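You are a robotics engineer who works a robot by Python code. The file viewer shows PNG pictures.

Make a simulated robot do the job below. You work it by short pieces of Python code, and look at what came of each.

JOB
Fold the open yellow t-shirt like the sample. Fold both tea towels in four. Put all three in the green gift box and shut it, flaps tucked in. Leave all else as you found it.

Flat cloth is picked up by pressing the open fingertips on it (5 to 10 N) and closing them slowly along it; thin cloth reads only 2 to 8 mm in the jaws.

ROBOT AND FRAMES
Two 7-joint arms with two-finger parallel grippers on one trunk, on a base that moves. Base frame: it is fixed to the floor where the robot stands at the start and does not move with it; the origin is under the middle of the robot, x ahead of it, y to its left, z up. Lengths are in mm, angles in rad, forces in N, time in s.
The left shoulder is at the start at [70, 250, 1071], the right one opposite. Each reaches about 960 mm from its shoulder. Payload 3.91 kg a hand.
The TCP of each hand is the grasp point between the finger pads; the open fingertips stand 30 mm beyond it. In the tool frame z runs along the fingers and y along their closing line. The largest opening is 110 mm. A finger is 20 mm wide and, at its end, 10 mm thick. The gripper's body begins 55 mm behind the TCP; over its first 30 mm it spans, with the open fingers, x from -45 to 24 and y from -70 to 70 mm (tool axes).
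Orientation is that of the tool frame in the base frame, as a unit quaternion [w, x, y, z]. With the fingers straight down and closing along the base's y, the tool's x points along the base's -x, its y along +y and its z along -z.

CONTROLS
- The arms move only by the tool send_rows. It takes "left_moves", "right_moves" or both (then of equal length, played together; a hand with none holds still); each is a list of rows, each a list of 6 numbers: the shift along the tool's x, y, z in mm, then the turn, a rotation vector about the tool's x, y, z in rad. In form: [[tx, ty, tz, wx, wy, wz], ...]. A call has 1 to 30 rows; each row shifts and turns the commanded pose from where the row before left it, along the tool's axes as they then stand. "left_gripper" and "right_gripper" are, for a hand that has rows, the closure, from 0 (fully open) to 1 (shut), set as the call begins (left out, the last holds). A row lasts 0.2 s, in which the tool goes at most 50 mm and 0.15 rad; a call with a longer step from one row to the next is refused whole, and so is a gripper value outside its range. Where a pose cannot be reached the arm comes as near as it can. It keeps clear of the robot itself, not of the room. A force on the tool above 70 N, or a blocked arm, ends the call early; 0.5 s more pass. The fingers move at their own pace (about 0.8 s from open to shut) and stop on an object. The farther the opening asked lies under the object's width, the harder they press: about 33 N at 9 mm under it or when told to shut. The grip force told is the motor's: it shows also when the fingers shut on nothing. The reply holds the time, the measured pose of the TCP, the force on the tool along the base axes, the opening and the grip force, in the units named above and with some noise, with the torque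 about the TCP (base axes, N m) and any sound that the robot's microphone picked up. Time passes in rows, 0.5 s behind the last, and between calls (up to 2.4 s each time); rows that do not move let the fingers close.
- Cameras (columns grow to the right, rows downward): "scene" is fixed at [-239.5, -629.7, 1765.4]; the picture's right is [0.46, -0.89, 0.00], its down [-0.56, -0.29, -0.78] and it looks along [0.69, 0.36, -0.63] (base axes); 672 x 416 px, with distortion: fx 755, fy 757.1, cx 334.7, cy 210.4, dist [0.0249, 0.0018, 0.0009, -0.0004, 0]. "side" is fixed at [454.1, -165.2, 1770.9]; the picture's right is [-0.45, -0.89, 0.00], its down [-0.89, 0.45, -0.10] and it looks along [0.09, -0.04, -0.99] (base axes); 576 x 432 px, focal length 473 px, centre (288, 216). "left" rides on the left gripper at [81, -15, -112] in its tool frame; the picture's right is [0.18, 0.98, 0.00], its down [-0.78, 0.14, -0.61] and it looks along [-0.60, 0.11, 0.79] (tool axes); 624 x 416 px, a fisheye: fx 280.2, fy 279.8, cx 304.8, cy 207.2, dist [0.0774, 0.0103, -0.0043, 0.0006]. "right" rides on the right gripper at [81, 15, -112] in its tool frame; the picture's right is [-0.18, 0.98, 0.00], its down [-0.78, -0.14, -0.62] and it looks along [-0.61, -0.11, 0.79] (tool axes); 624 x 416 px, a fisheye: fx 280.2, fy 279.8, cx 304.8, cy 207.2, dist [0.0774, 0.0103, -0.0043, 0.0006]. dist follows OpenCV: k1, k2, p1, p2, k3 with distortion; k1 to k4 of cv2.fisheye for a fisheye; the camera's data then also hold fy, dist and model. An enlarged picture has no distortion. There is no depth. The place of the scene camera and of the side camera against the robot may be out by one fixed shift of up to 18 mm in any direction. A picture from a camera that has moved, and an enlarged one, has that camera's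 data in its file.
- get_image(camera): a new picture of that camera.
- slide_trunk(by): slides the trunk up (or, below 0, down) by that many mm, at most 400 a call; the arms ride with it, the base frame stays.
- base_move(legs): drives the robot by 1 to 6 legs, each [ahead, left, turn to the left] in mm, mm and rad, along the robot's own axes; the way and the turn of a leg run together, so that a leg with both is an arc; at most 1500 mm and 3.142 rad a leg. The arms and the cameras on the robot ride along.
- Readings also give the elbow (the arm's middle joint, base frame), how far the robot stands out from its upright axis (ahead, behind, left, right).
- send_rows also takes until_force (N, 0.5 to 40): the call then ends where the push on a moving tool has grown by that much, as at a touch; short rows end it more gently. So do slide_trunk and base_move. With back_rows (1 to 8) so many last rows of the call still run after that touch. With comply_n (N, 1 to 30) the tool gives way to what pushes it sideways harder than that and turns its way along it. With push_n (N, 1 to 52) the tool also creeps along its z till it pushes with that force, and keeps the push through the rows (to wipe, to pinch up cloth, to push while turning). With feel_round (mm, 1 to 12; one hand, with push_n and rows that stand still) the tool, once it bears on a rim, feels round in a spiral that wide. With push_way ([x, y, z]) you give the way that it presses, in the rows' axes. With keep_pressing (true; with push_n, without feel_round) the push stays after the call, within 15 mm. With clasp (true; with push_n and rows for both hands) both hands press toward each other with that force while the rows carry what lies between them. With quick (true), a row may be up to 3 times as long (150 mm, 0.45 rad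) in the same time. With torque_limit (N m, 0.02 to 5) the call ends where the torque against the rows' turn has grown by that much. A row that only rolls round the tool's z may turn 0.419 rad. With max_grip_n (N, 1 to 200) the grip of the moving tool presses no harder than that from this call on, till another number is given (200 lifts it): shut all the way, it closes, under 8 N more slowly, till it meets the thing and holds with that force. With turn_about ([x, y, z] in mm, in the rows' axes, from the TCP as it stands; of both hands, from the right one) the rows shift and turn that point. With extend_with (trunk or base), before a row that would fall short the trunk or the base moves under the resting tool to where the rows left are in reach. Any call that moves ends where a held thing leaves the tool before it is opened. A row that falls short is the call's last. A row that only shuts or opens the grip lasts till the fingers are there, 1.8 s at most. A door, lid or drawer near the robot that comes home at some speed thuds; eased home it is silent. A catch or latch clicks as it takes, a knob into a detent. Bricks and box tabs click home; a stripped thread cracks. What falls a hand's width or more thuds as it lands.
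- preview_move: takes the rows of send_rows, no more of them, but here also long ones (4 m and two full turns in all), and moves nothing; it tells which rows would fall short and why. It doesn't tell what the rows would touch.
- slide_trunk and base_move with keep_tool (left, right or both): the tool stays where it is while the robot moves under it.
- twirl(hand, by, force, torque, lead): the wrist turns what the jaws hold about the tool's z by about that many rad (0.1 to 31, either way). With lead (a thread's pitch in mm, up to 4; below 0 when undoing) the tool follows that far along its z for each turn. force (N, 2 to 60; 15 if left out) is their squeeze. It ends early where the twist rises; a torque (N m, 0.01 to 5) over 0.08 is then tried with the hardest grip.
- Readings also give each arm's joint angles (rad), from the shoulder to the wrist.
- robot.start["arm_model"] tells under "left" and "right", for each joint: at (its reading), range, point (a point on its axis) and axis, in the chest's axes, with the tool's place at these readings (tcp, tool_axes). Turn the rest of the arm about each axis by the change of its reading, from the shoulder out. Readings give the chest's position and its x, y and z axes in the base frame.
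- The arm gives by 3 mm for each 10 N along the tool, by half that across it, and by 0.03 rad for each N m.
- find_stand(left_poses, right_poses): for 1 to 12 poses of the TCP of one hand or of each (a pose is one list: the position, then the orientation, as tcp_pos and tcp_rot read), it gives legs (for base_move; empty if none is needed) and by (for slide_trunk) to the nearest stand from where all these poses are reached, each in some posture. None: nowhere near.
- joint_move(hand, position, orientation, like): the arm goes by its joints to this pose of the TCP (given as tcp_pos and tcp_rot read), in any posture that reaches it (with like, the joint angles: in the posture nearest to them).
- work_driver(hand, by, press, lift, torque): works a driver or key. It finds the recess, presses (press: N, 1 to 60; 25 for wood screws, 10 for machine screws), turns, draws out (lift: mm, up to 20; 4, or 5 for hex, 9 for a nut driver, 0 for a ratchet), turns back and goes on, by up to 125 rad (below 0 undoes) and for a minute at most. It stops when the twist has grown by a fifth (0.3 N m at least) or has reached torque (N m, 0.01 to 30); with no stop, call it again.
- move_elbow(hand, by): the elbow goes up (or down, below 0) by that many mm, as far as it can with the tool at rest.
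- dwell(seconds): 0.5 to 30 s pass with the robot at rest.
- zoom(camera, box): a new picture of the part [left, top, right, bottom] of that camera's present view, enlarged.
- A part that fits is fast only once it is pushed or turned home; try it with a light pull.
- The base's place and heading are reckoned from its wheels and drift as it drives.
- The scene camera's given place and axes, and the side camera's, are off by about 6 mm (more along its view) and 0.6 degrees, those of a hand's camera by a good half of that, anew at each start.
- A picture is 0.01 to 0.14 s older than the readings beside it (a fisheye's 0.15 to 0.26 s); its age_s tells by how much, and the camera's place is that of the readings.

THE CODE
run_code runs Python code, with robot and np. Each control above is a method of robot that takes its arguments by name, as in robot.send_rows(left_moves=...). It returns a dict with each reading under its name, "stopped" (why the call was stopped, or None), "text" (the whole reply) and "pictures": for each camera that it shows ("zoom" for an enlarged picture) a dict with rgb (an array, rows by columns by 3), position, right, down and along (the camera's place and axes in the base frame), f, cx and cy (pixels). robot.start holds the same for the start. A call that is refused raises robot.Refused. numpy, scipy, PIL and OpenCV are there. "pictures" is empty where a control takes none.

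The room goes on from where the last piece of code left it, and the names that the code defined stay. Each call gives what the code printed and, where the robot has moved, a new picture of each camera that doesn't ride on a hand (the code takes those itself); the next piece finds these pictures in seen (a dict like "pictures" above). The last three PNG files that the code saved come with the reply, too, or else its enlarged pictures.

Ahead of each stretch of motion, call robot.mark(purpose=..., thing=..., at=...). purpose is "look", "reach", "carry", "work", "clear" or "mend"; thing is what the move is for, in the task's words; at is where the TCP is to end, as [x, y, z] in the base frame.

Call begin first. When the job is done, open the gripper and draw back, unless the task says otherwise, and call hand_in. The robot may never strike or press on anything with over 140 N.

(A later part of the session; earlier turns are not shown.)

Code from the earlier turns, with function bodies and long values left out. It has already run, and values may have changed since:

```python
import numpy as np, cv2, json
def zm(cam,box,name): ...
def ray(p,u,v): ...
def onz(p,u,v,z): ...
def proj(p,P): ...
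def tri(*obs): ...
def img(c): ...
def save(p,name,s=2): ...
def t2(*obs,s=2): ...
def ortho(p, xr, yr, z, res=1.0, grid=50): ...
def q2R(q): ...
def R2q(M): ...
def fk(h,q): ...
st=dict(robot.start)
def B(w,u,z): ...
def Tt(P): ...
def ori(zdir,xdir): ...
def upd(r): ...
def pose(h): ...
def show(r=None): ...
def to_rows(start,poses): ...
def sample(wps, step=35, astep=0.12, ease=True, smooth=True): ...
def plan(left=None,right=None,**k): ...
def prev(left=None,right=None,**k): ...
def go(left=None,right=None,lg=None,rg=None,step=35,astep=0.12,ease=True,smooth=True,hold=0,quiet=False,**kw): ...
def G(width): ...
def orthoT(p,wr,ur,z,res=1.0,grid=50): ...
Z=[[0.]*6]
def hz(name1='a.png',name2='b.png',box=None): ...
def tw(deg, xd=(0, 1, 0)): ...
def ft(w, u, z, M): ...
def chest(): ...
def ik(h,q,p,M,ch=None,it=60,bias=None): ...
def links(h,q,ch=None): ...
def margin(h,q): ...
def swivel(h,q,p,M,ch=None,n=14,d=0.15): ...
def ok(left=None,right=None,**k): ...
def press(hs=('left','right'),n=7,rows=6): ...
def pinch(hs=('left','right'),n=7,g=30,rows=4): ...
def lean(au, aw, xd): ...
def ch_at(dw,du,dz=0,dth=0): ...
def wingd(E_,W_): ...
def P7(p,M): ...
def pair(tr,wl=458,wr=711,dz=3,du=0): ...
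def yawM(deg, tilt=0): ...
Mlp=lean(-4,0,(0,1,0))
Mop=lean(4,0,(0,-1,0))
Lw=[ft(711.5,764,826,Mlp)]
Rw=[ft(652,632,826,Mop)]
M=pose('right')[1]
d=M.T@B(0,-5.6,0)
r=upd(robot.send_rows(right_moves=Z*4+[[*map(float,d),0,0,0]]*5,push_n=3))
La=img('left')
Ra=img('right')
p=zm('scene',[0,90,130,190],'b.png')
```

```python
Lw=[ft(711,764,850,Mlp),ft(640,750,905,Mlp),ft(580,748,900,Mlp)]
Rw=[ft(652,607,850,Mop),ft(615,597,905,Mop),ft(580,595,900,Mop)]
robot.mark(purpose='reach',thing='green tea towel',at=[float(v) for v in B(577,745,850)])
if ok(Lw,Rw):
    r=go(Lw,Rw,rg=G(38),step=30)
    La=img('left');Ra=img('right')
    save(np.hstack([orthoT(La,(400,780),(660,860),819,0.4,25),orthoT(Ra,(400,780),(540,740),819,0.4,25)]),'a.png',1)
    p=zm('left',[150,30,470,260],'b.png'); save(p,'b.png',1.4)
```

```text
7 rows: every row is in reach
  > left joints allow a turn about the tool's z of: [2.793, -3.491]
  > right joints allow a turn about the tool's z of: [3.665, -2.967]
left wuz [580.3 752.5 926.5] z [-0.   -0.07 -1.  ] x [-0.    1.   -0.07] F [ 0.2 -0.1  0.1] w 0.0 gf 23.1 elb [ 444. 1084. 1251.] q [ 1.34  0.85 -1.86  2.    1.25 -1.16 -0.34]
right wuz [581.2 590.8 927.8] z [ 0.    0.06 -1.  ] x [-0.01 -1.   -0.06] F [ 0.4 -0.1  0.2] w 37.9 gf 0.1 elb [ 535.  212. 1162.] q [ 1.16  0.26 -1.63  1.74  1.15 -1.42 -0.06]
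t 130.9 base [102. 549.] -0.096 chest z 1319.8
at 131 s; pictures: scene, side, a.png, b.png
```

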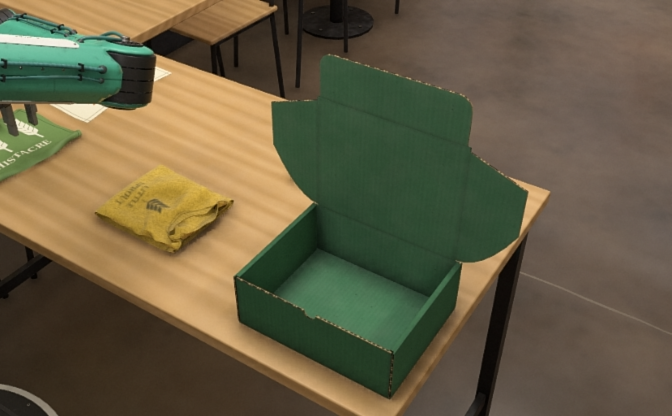

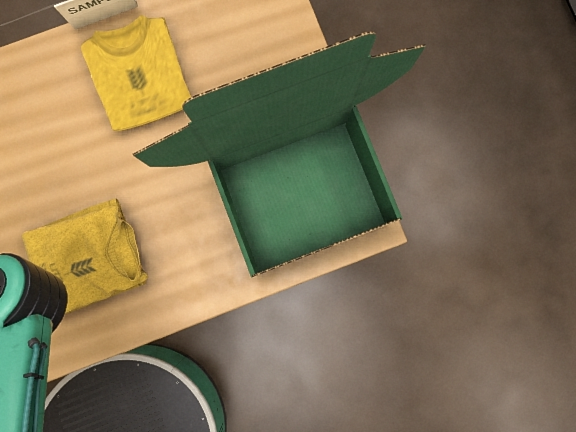

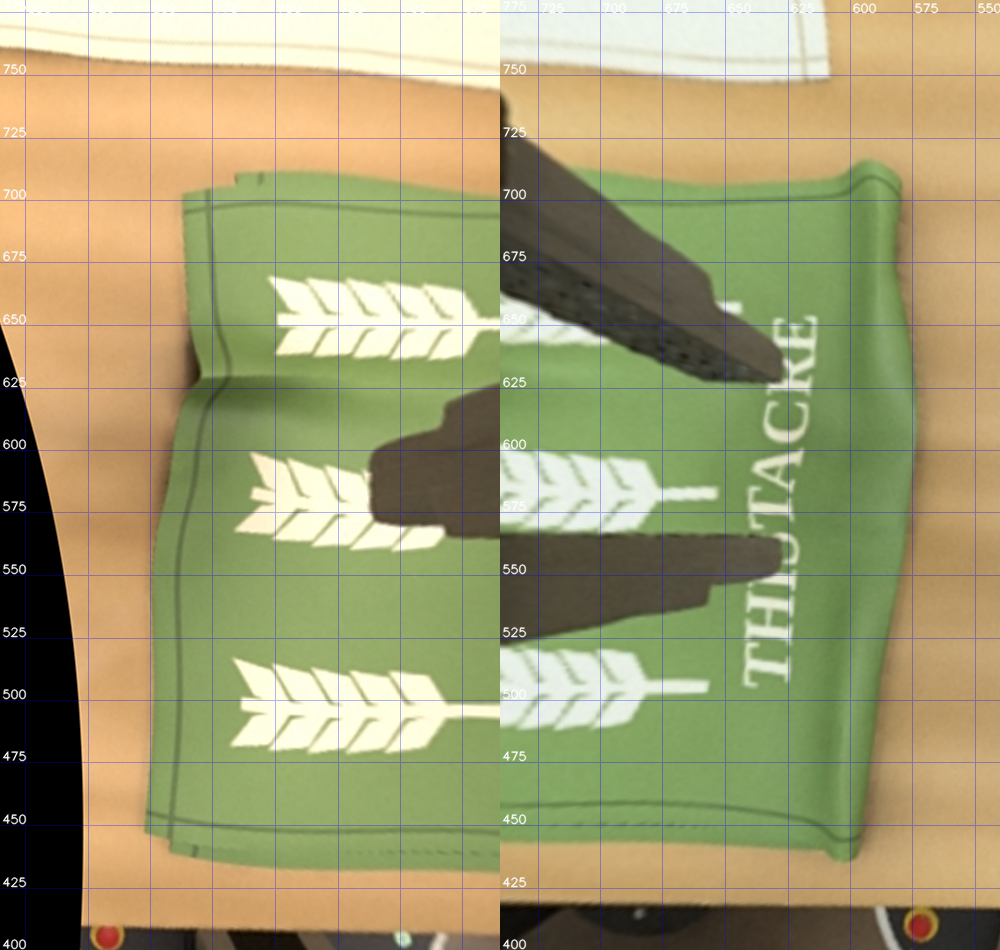

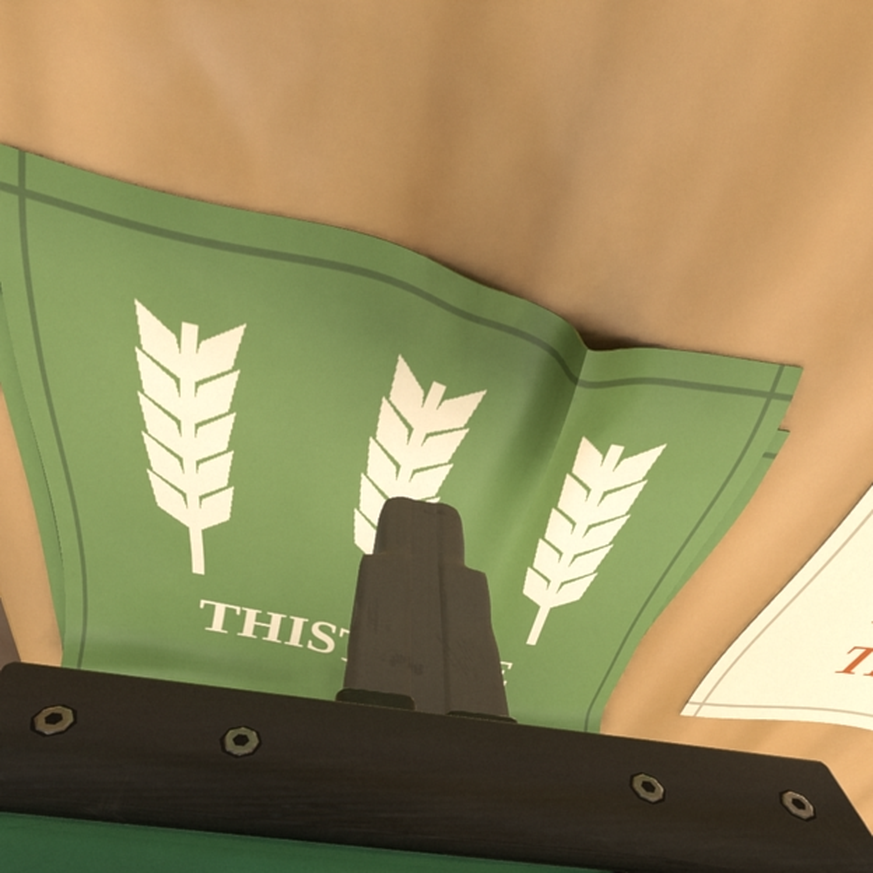

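```python
Mlp=lean(-2,0,(0,1,0)); Mop=lean(2,0,(0,-1,0))
Lw=[ft(576,742,827,Mlp)];Rw=[ft(575,594,826,Mop)]
if ok(Lw,Rw):
    r=go(Lw,Rw,lg=G(38),rg=G(38),step=30,quiet=True)
    press(rows=5)
    pinch(g=20)
    hz(box=[130,20,490,310])
```

```text
4 rows: every row is in reach
  > left_mean force: [0.51, 0.26, 2.13]
  > right_mean force: [-0.08, -0.53, 2.09]
  > left joints allow a turn about the tool's z of: [2.793, -3.491]
  > right joints allow a turn about the tool's z of: [3.84, -2.967]
left wuz [575.8 742.8 850.2] z [ 0.   -0.04 -1.  ] x [ 0.    1.   -0.04] F [0.3 0.9 7.6] w 37.9 gf 0.1 elb [ 459. 1058. 1213.] q [ 1.23  0.76 -1.92  1.88  1.12 -1.08 -0.3 ]
right wuz [574.7 593.3 848. ] z [-0.    0.04 -1.  ] x [ 0.   -1.   -0.04] F [-0.7 -1.9  9.5] w 37.9 gf 0.0 elb [ 519.  229. 1124.] q [ 1.06  0.22 -1.7   1.6   1.06 -1.33 -0.1 ]
t 133.4 base [102. 549.] -0.096 chest z 1319.3
  > left_mean force: [-0.49, -0.3, 6.93]
  > right_mean force: [-0.44, 1.38, 6.5]
  > left joints allow a turn about the tool's z of: [2.793, -3.491]
  > right joints allow a turn about the tool's z of: [3.84, -2.967]
left wuz [575.7 741.5 850. ] z [ 0.   -0.04 -1.  ] x [ 0.    1.   -0.04] F [-0.5 -0.3  7. ] w 0.0 gf 11.4 elb [ 460. 1057. 1212.] q [ 1.24  0.75 -1.92  1.88  1.13 -1.08 -0.3 ]
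right wuz [574.  594.6 848.4] z [-0.01  0.04 -1.  ] x [ 0.   -1.   -0.04] F [0.3 1.6 6.5] w 2.2 gf 19.8 elb [ 519.  229. 1123.] q [ 1.06  0.22 -1.7   1.6   1.06 -1.33 -0.1 ]
t 135.8 base [102. 549.] -0.096 chest z 1319.0
at 136 s; pictures: scene, side, a.png, b.png
```

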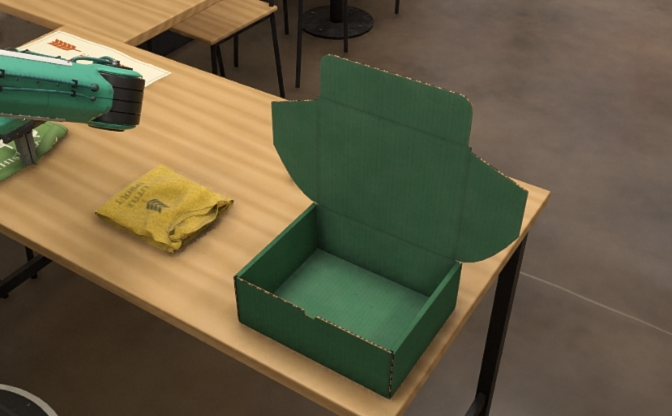

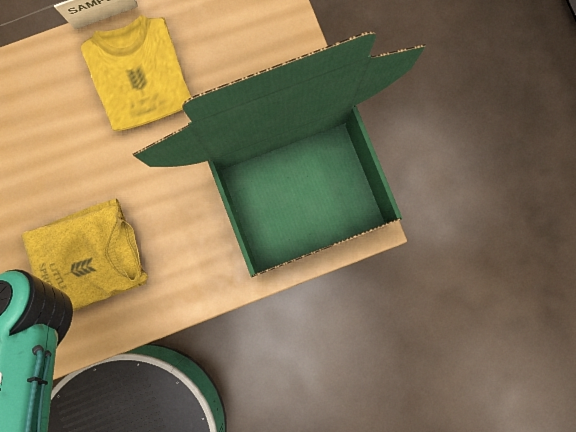

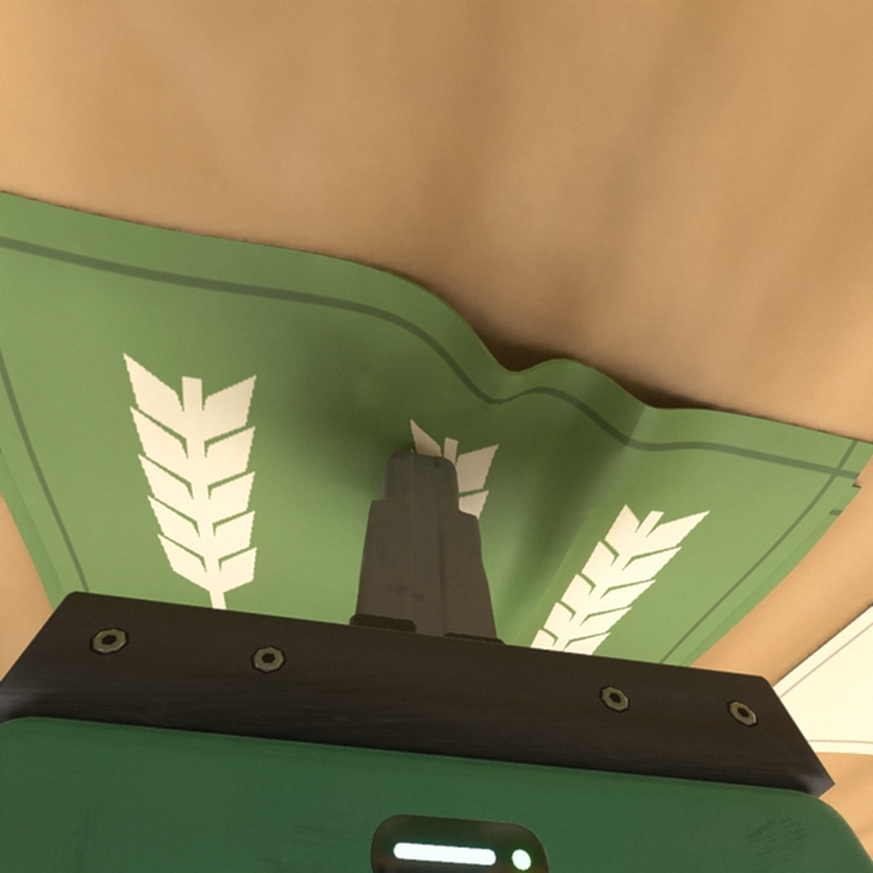

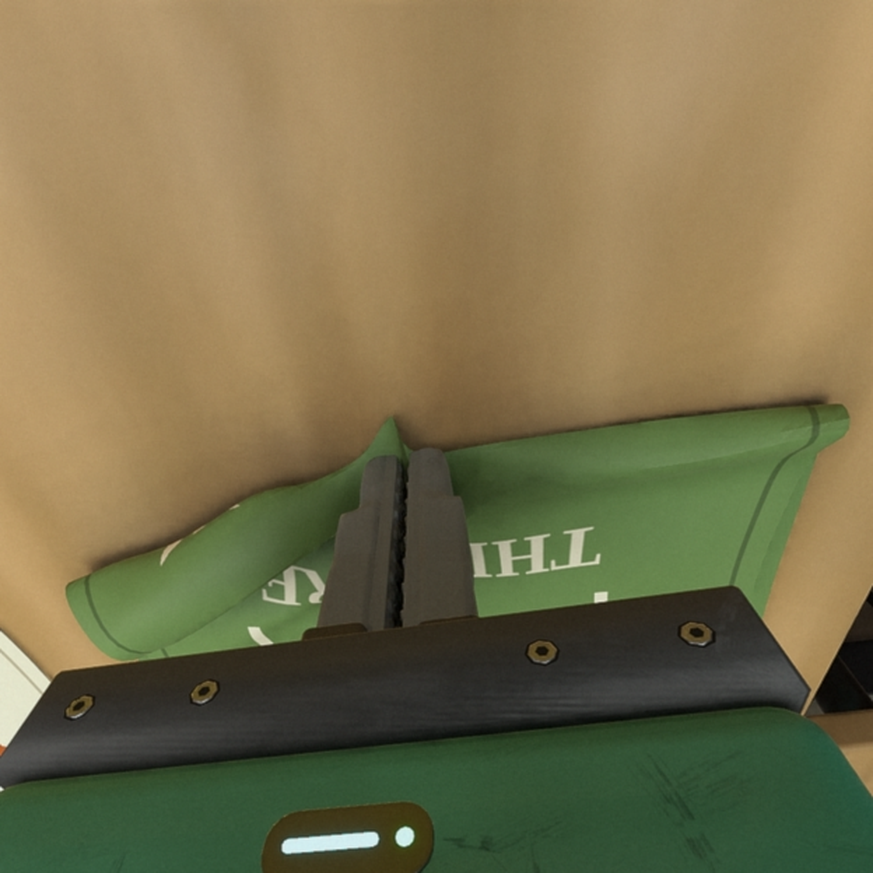

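```python
print(Tt(st['left_ft_torque']),Tt(st['right_ft_torque']))
La=img('left');Ra=img('right')
save(np.hstack([orthoT(La,(400,780),(660,860),819,0.4,25),orthoT(Ra,(400,780),(540,740),819,0.4,25)]),'a.png',1)
p=zm('scene',[0,100,110,190],'b.png'); save(p,'b.png',1.6)
p=zm('left',[260,110,400,220],'c.png'); save(p,'c.png',1.4)
```

```text
[ 0.04320895  0.07438405 -0.02      ] [0.06875235 0.01652617 0.01      ]
at 136 s; pictures: a.png, b.png, c.png
```

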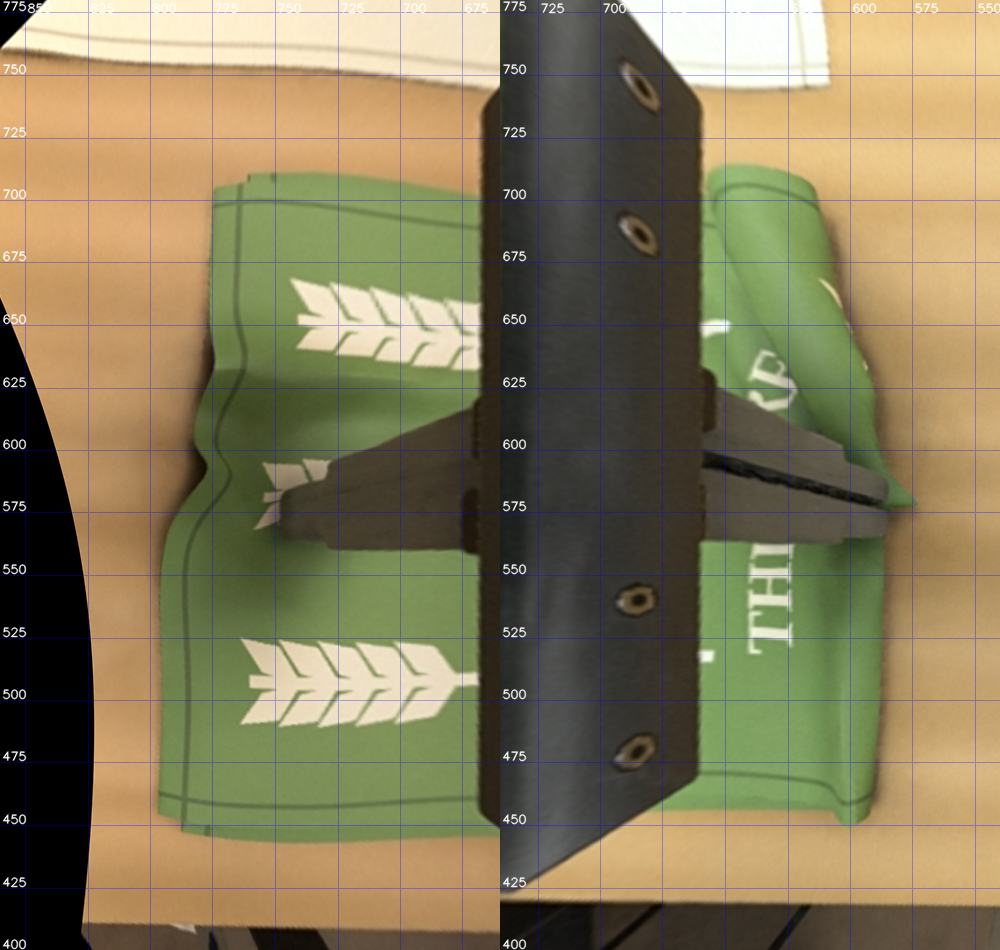

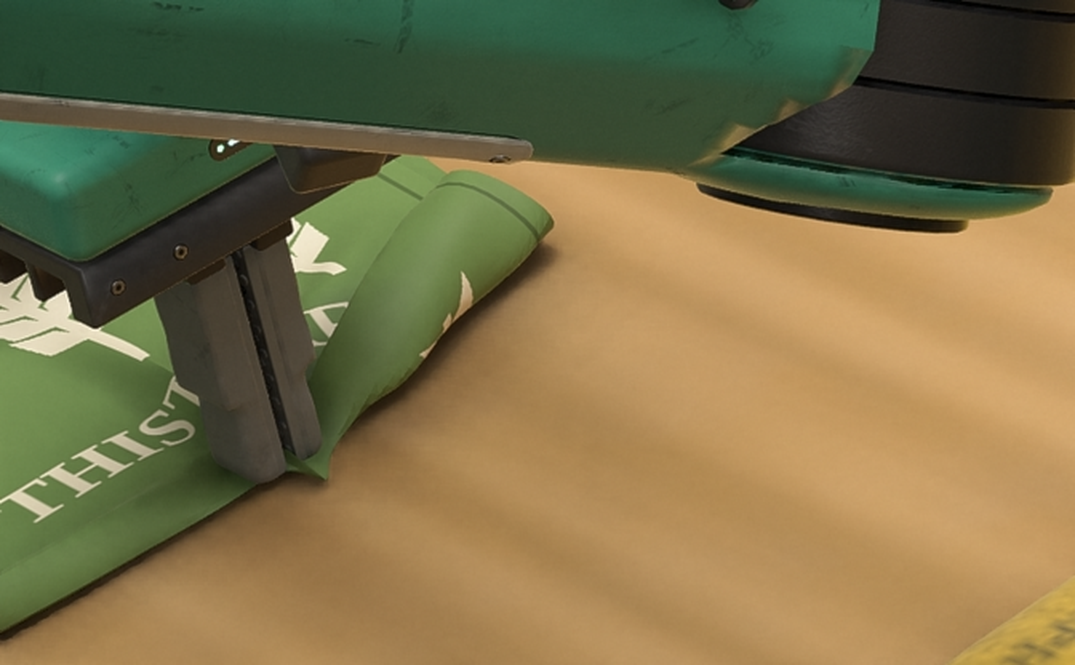

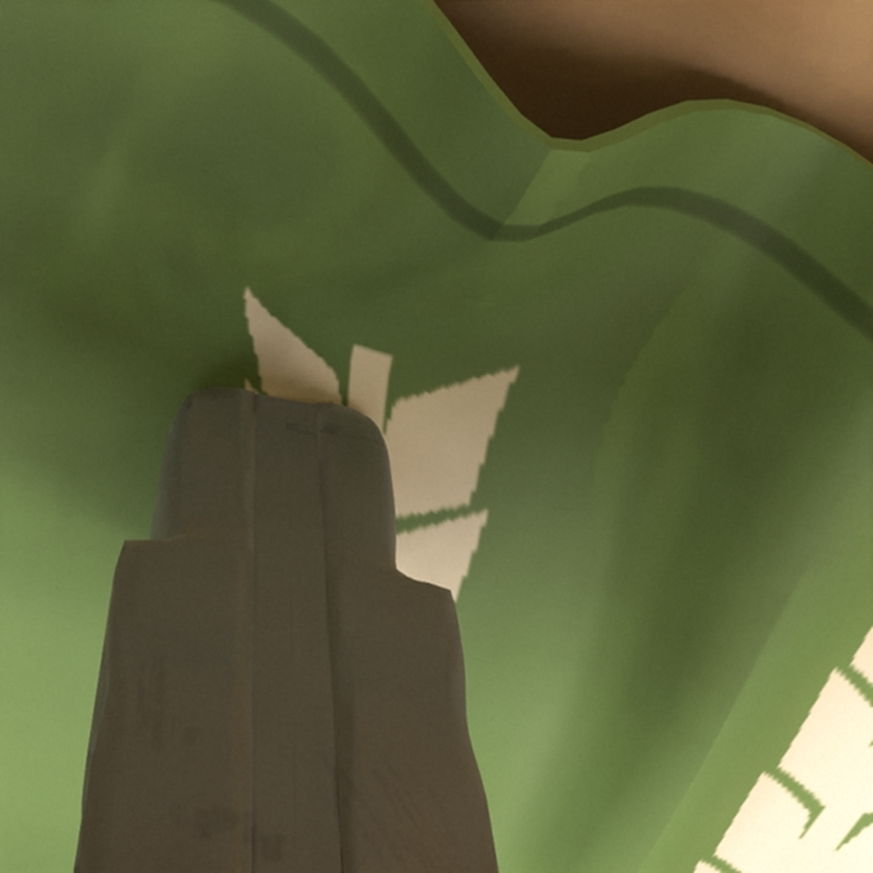

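```python
robot.mark(purpose='mend',thing='green tea towel',at=[float(v) for v in B(700,745,850)])
r=upd(robot.send_rows(right_moves=Z*3,right_gripper=G(38),push_n=5))
Lw=[ft(578,742,850,Mlp),ft(640,744,895,Mlp),ft(698,745,890,Mlp)]
Rw=[ft(577,594,850,Mop),ft(640,596,895,Mop),ft(698,598,890,Mop)]
if ok(Lw,Rw):
    r=go(Lw,Rw,step=30)
    La=img('left');Ra=img('right')
    save(np.hstack([orthoT(La,(400,780),(660,860),819,0.4,25),orthoT(Ra,(400,780),(540,740),819,0.4,25)]),'a.png',1)
    p=zm('scene',[0,90,120,190],'b.png'); save(p,'b.png',1.6)
```

```text
6 rows: every row is in reach
  > left joints allow a turn about the tool's z of: [2.443, -3.665]
  > right joints allow a turn about the tool's z of: [3.84, -2.618]
left wuz [697.6 746.9 918. ] z [-0.   -0.03 -1.  ] x [ 0.    1.   -0.03] F [ 0.1 -0.3  0. ] w 0.0 gf 11.0 elb [ 490. 1031. 1246.] q [ 1.36  0.67 -1.82  1.62  1.39 -1.18 -0.58]
right wuz [698.5 596.8 917.8] z [-0.    0.04 -1.  ] x [ 0.   -1.   -0.04] F [-0.3 -0.3  0.1] w 38.2 gf 0.0 elb [ 547.  254. 1173.] q [ 1.2   0.16 -1.58  1.33  1.24 -1.38 -0.37]
t 138.7 base [102. 549.] -0.096 chest z 1319.2
at 139 s; pictures: scene, side, a.png, b.png
```

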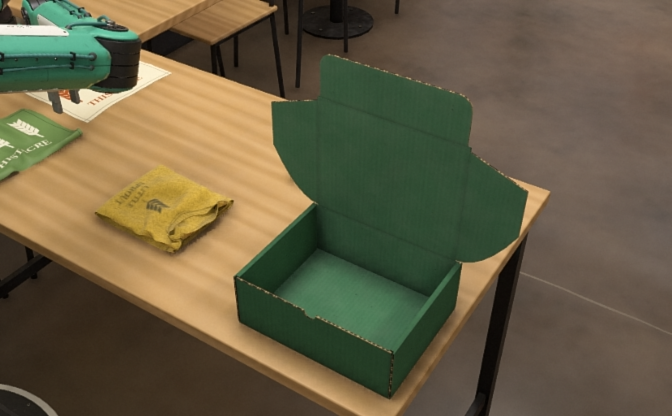

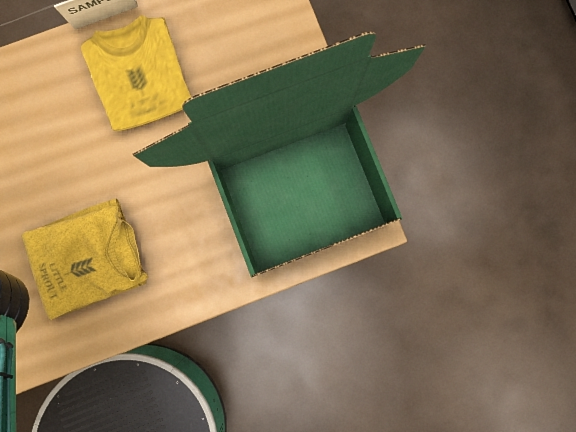

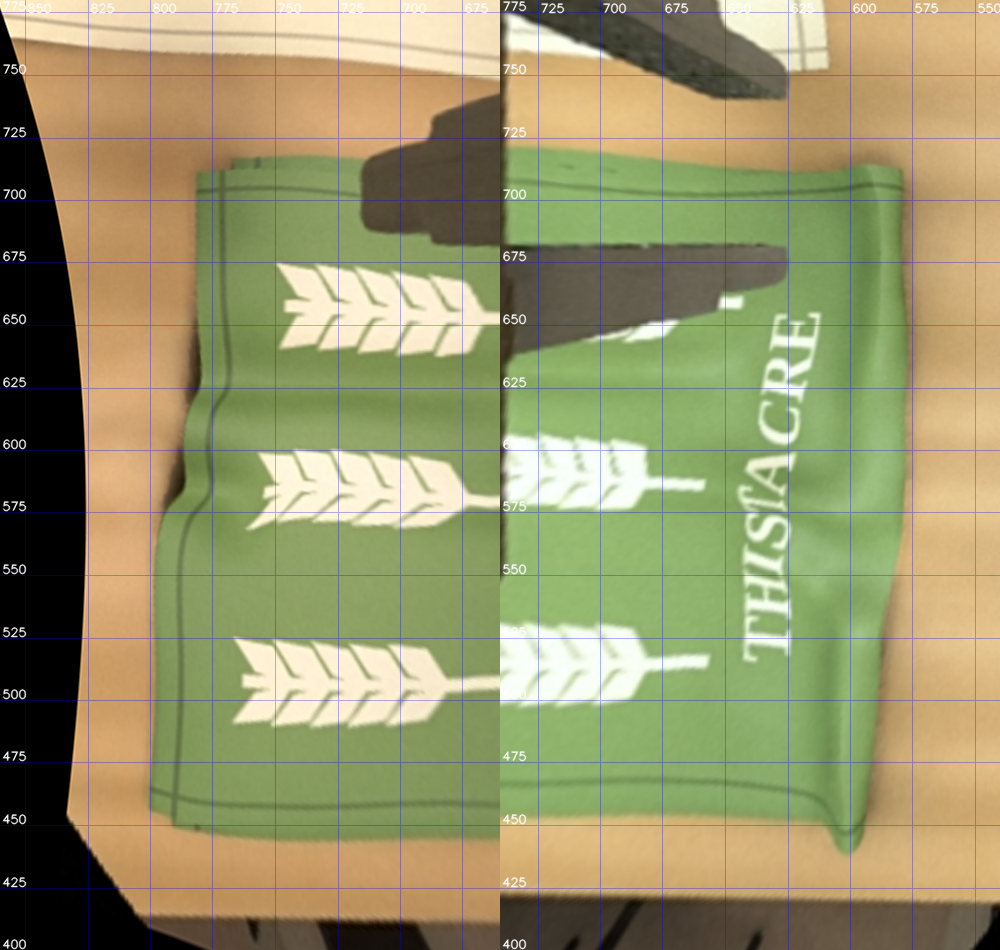

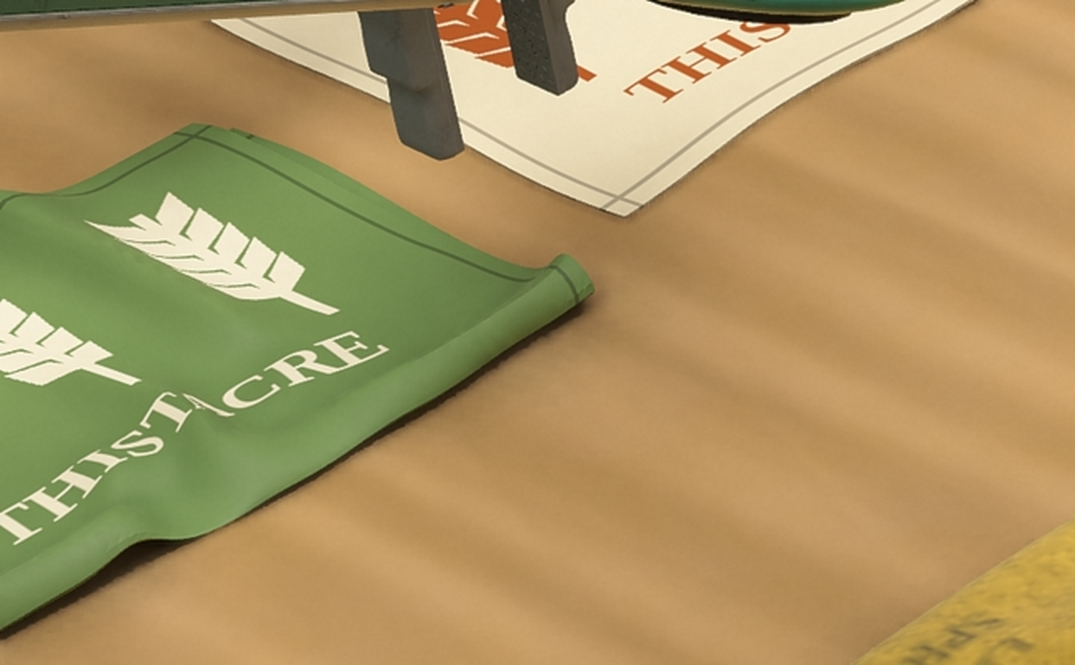

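```python
Mlp=lean(-1.5,-2.5,(0,1,0)); Mop=lean(1.5,-2.5,(0,-1,0))
Lw=[ft(706,752,827,Mlp)];Rw=[ft(698,603,825,Mop)]
robot.mark(purpose='reach',thing='green tea towel',at=[float(v) for v in B(706,752,850)])
def bal():
    for h in('left','right'):
        M=pose(h)[1]; print(h,'tool torque',(M.T@np.array(st[h+'_ft_torque'])).round(3),'tool force',(M.T@np.array(st[h+'_force'])).round(1),'y is',Tt(M[:,1]).round(2))
if ok(Lw,Rw):
    r=go(Lw,Rw,lg=G(36),rg=G(36),step=25,quiet=True,hold=1); bal()
    press(n=8,rows=6); bal()
    hz(box=[190,90,430,250])
```

```text
3 rows: every row is in reach
left tool torque [ 0.03  -0.003 -0.001] tool force [ 0.   0.2 -0.1] y is [ 1.    0.   -0.04]
right tool torque [ 0.021  0.008 -0.01 ] tool force [-0.1  0.1  0. ] y is [-1.    0.01  0.04]
  > left_mean force: [-0.21, 0.39, 4.07]
  > right_mean force: [-0.04, -0.24, 2.95]
  > left joints allow a turn about the tool's z of: [2.269, -3.665]
  > right joints allow a turn about the tool's z of: [3.84, -2.443]
left wuz [707.5 752.9 848.8] z [-0.04 -0.03 -1.  ] x [-0.01  1.   -0.03] F [-0.6  0.6  8.8] w 36.1 gf 0.6 elb [ 497. 1007. 1210.] q [ 1.26  0.6  -1.83  1.44  1.4  -1.11 -0.67]
right wuz [697.8 602.3 846.4] z [-0.04  0.02 -1.  ] x [-0.01 -1.   -0.02] F [-1.6 -0.2  9.2] w 35.4 gf 0.6 elb [ 533.  284. 1138.] q [ 1.1   0.08 -1.61  1.14  1.21 -1.31 -0.45]
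t 141.4 base [102. 549.] -0.096 chest z 1320.5
left tool torque [0.24 0.1  0.01] tool force [ 0.4 -0.9 -8.8] y is [ 1.    0.   -0.04]
right tool torque [-0.207  0.041  0.007] tool force [ 0.   2.  -9.1] y is [-1.    0.01  0.04]
at 141 s; pictures: scene, side, a.png, b.png
```

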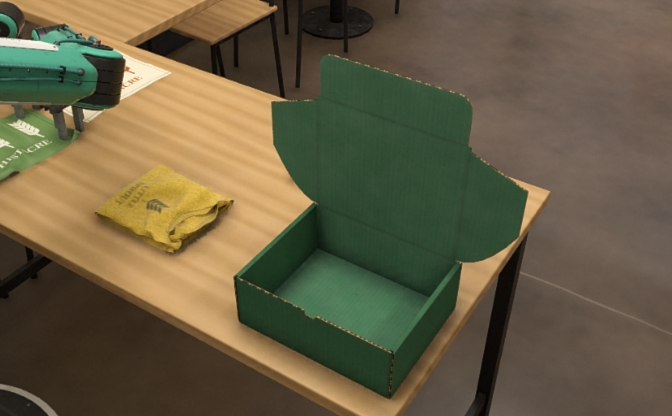

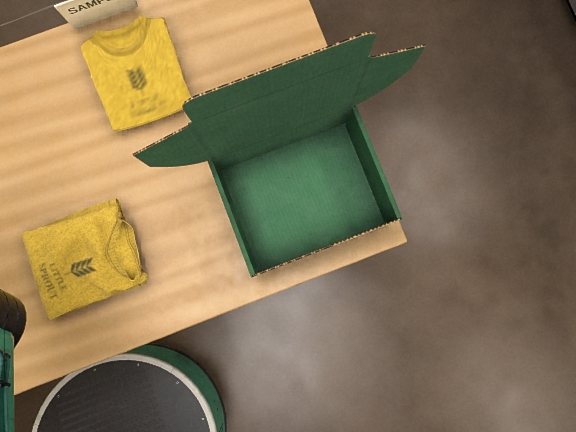

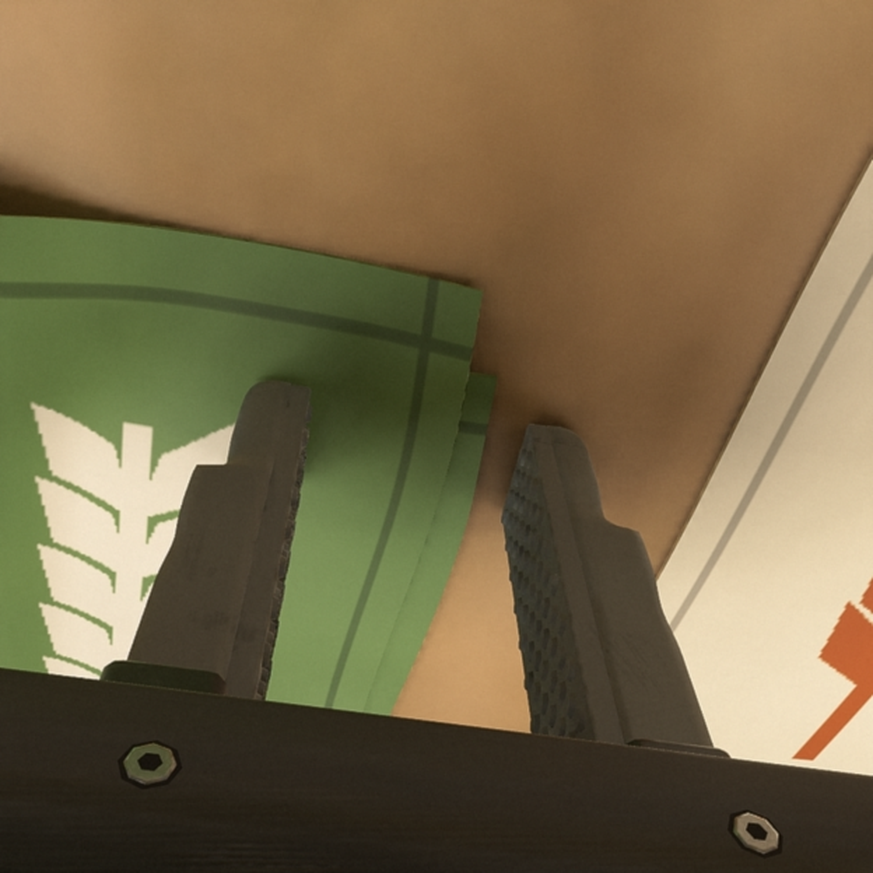

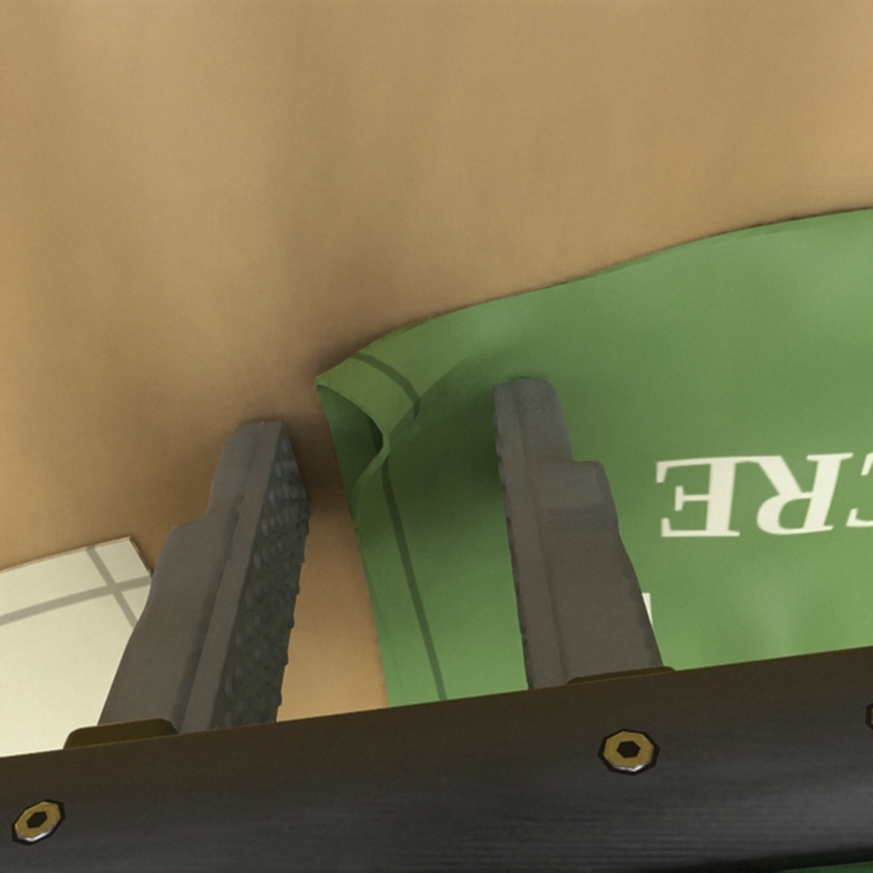

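```python
r=upd(robot.send_rows(left_moves=[[0,1.0,0,0.035,0,0]]+Z*2,right_moves=[[0,-1.0,0,-0.035,0,0]]+Z*2,push_n=8)); show(r); bal()
```

```text
> left_mean force: [0.92, 1.55, 8.07]
  > right_mean force: [-1.84, -2.04, 9.42]
  > left joints allow a turn about the tool's z of: [2.269, -3.665]
  > right joints allow a turn about the tool's z of: [3.84, -2.443]
left wuz [708.3 753.1 848.9] z [-0.06 -0.03 -1.  ] x [-0.01  1.   -0.03] F [0.3 1.6 9.7] w 36.0 gf 0.1 elb [ 498. 1004. 1209.] q [ 1.25  0.59 -1.83  1.41  1.43 -1.13 -0.69]
right wuz [698.6 602.4 846.8] z [-0.07  0.02 -1.  ] x [-0.01 -1.   -0.02] F [-1.1 -1.7  6.6] w 34.9 gf 0.1 elb [ 532.  287. 1138.] q [ 1.1   0.07 -1.6   1.12  1.24 -1.33 -0.48]
t 142.3 base [102. 549.] -0.096 chest z 1320.3
left tool torque [-0.181  0.116 -0.012] tool force [ 1.4 -0.3 -9.7] y is [ 1.    0.01 -0.06]
right tool torque [0.183 0.097 0.073] tool force [ 1.6  1.6 -6.5] y is [-1.    0.01  0.07]
at 142 s; pictures: scene, side
```

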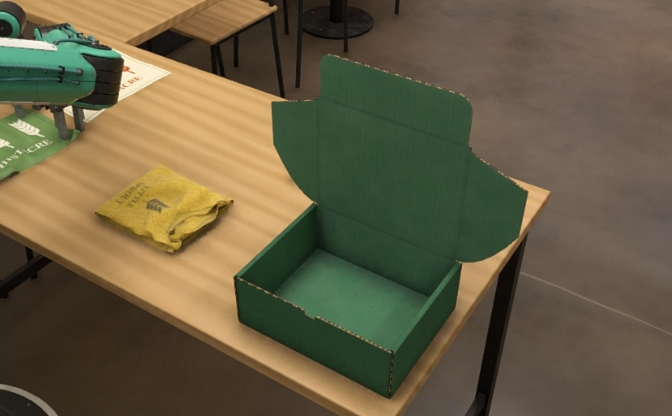

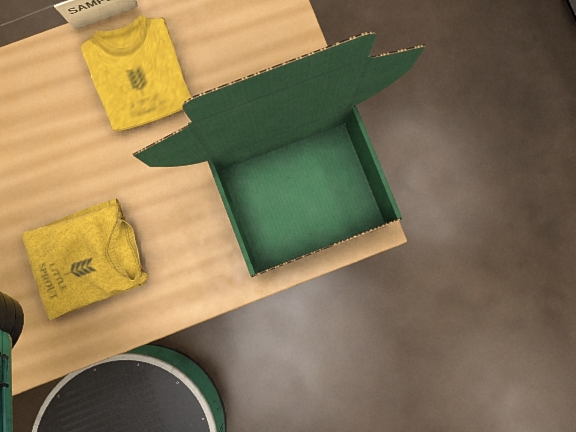

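```python
pinch(n=8,g=20)
hz(box=[190,90,430,250])
p=zm('scene',[0,90,120,190],'c.png'); save(p,'c.png',1.6)
```

```text
> left_mean force: [-0.23, -0.92, 9.87]
  > right_mean force: [-0.76, 0.34, 9.41]
  > left joints allow a turn about the tool's z of: [2.269, -3.665]
  > right joints allow a turn about the tool's z of: [3.84, -2.443]
left wuz [708.1 752.1 851.6] z [-0.08 -0.03 -1.  ] x [-0.01  1.   -0.03] F [-1.9 -1.6 11.1] w 7.9 gf 18.2 elb [ 499. 1003. 1209.] q [ 1.25  0.59 -1.82  1.41  1.44 -1.14 -0.7 ]
right wuz [698.8 603.  849.5] z [-0.08  0.03 -1.  ] x [-0.01 -1.   -0.03] F [-0.1  0.7  9.9] w 6.6 gf 19.8 elb [ 532.  287. 1138.] q [ 1.1   0.08 -1.59  1.12  1.25 -1.34 -0.48]
t 145.0 base [102. 549.] -0.096 chest z 1320.4
at 145 s; pictures: scene, side, a.png, b.png, c.png
```

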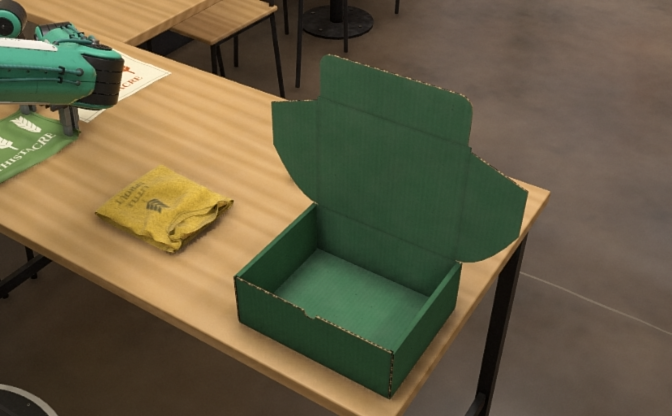

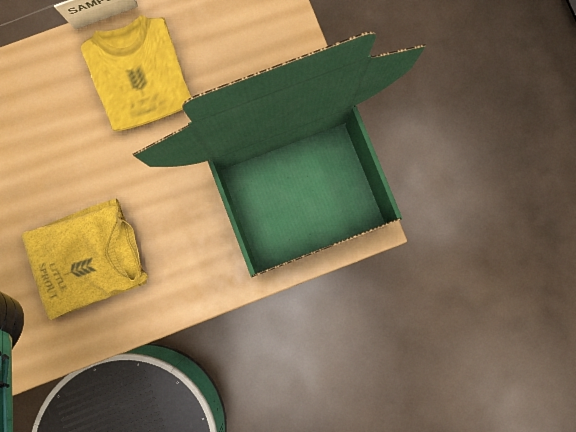

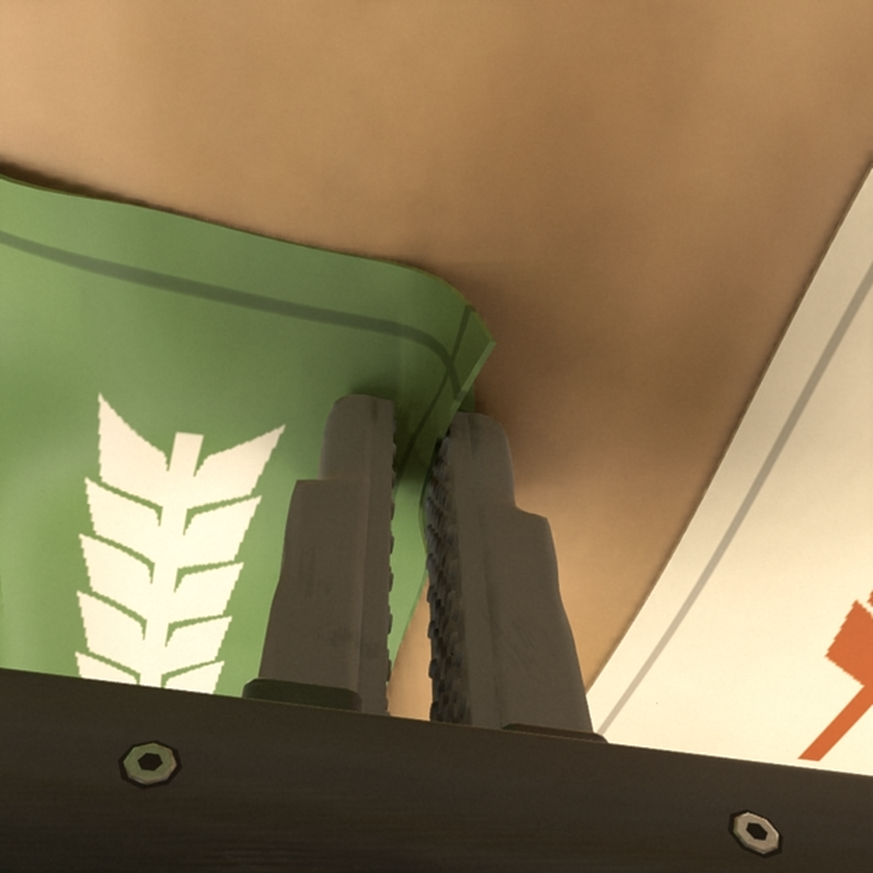

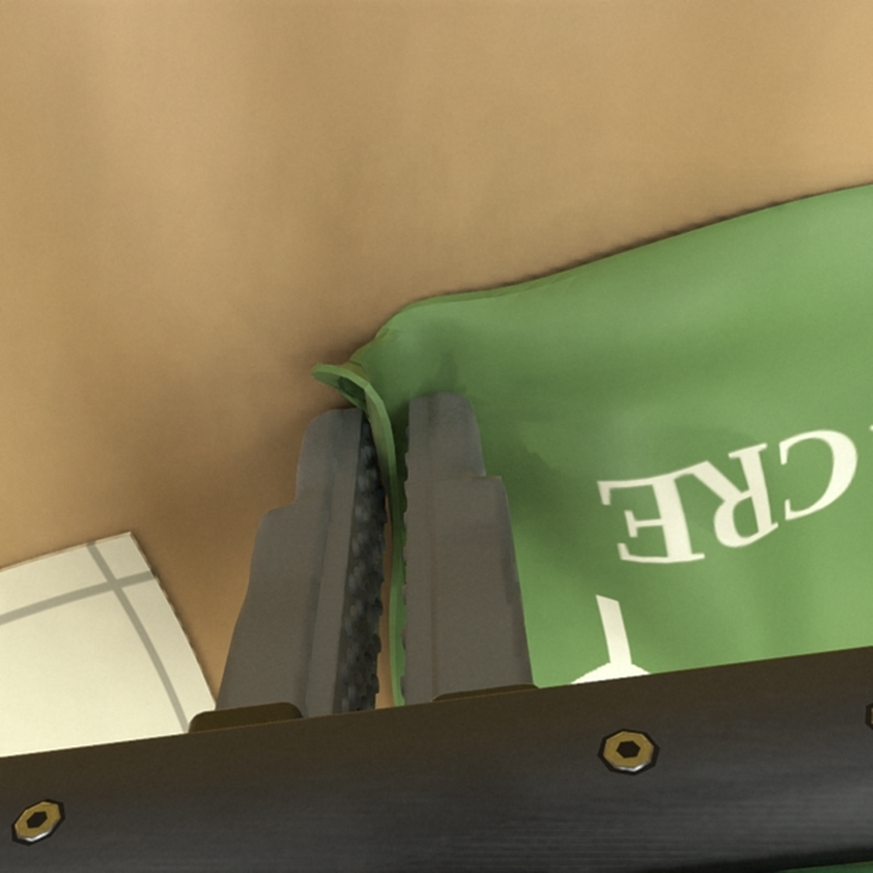

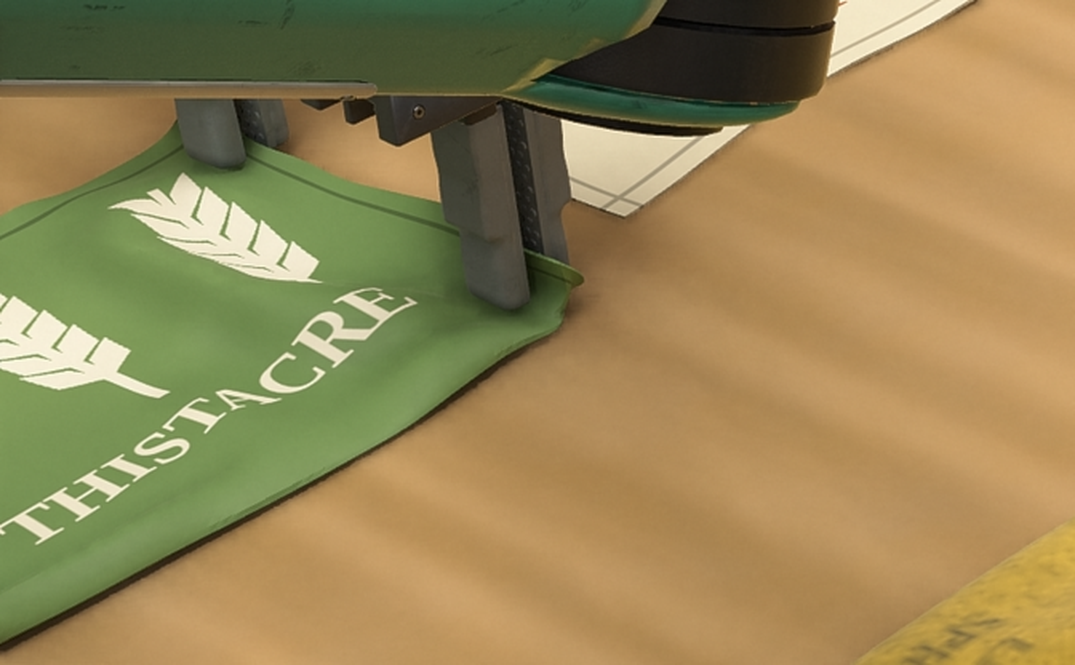

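```python
robot.mark(purpose='work',thing='green tea towel',at=[float(v) for v in B(460,770,855)])
Lw=[ft(692,752,850,lean(-1.5,0,(0,1,0)))];Rw=[ft(684,603,848,lean(1.5,0,(0,-1,0)))]
r=go(Lw,Rw,step=12)
hz(box=[170,60,450,260])
p=zm('scene',[0,80,120,180],'c.png'); save(p,'c.png',1.6)
```

```text
> left joints allow a turn about the tool's z of: [2.443, -3.665]
  > right joints allow a turn about the tool's z of: [3.84, -2.618]
left wuz [692.1 753.8 874.8] z [-0.   -0.03 -1.  ] x [-0.    1.   -0.03] F [ 0.3 -0.2 -0.1] w 1.9 gf 19.7 elb [ 487. 1027. 1224.] q [ 1.29  0.66 -1.83  1.57  1.34 -1.12 -0.59]
right wuz [684.1 601.5 873.2] z [ 0.    0.02 -1.  ] x [ 0.   -1.   -0.02] F [ 0.  -0.1 -0.2] w 2.5 gf 19.8 elb [ 535.  265. 1148.] q [ 1.12  0.13 -1.6   1.3   1.17 -1.35 -0.36]
t 146.6 base [102. 549.] -0.096 chest z 1320.1
at 147 s; pictures: scene, side, a.png, b.png, c.png
```

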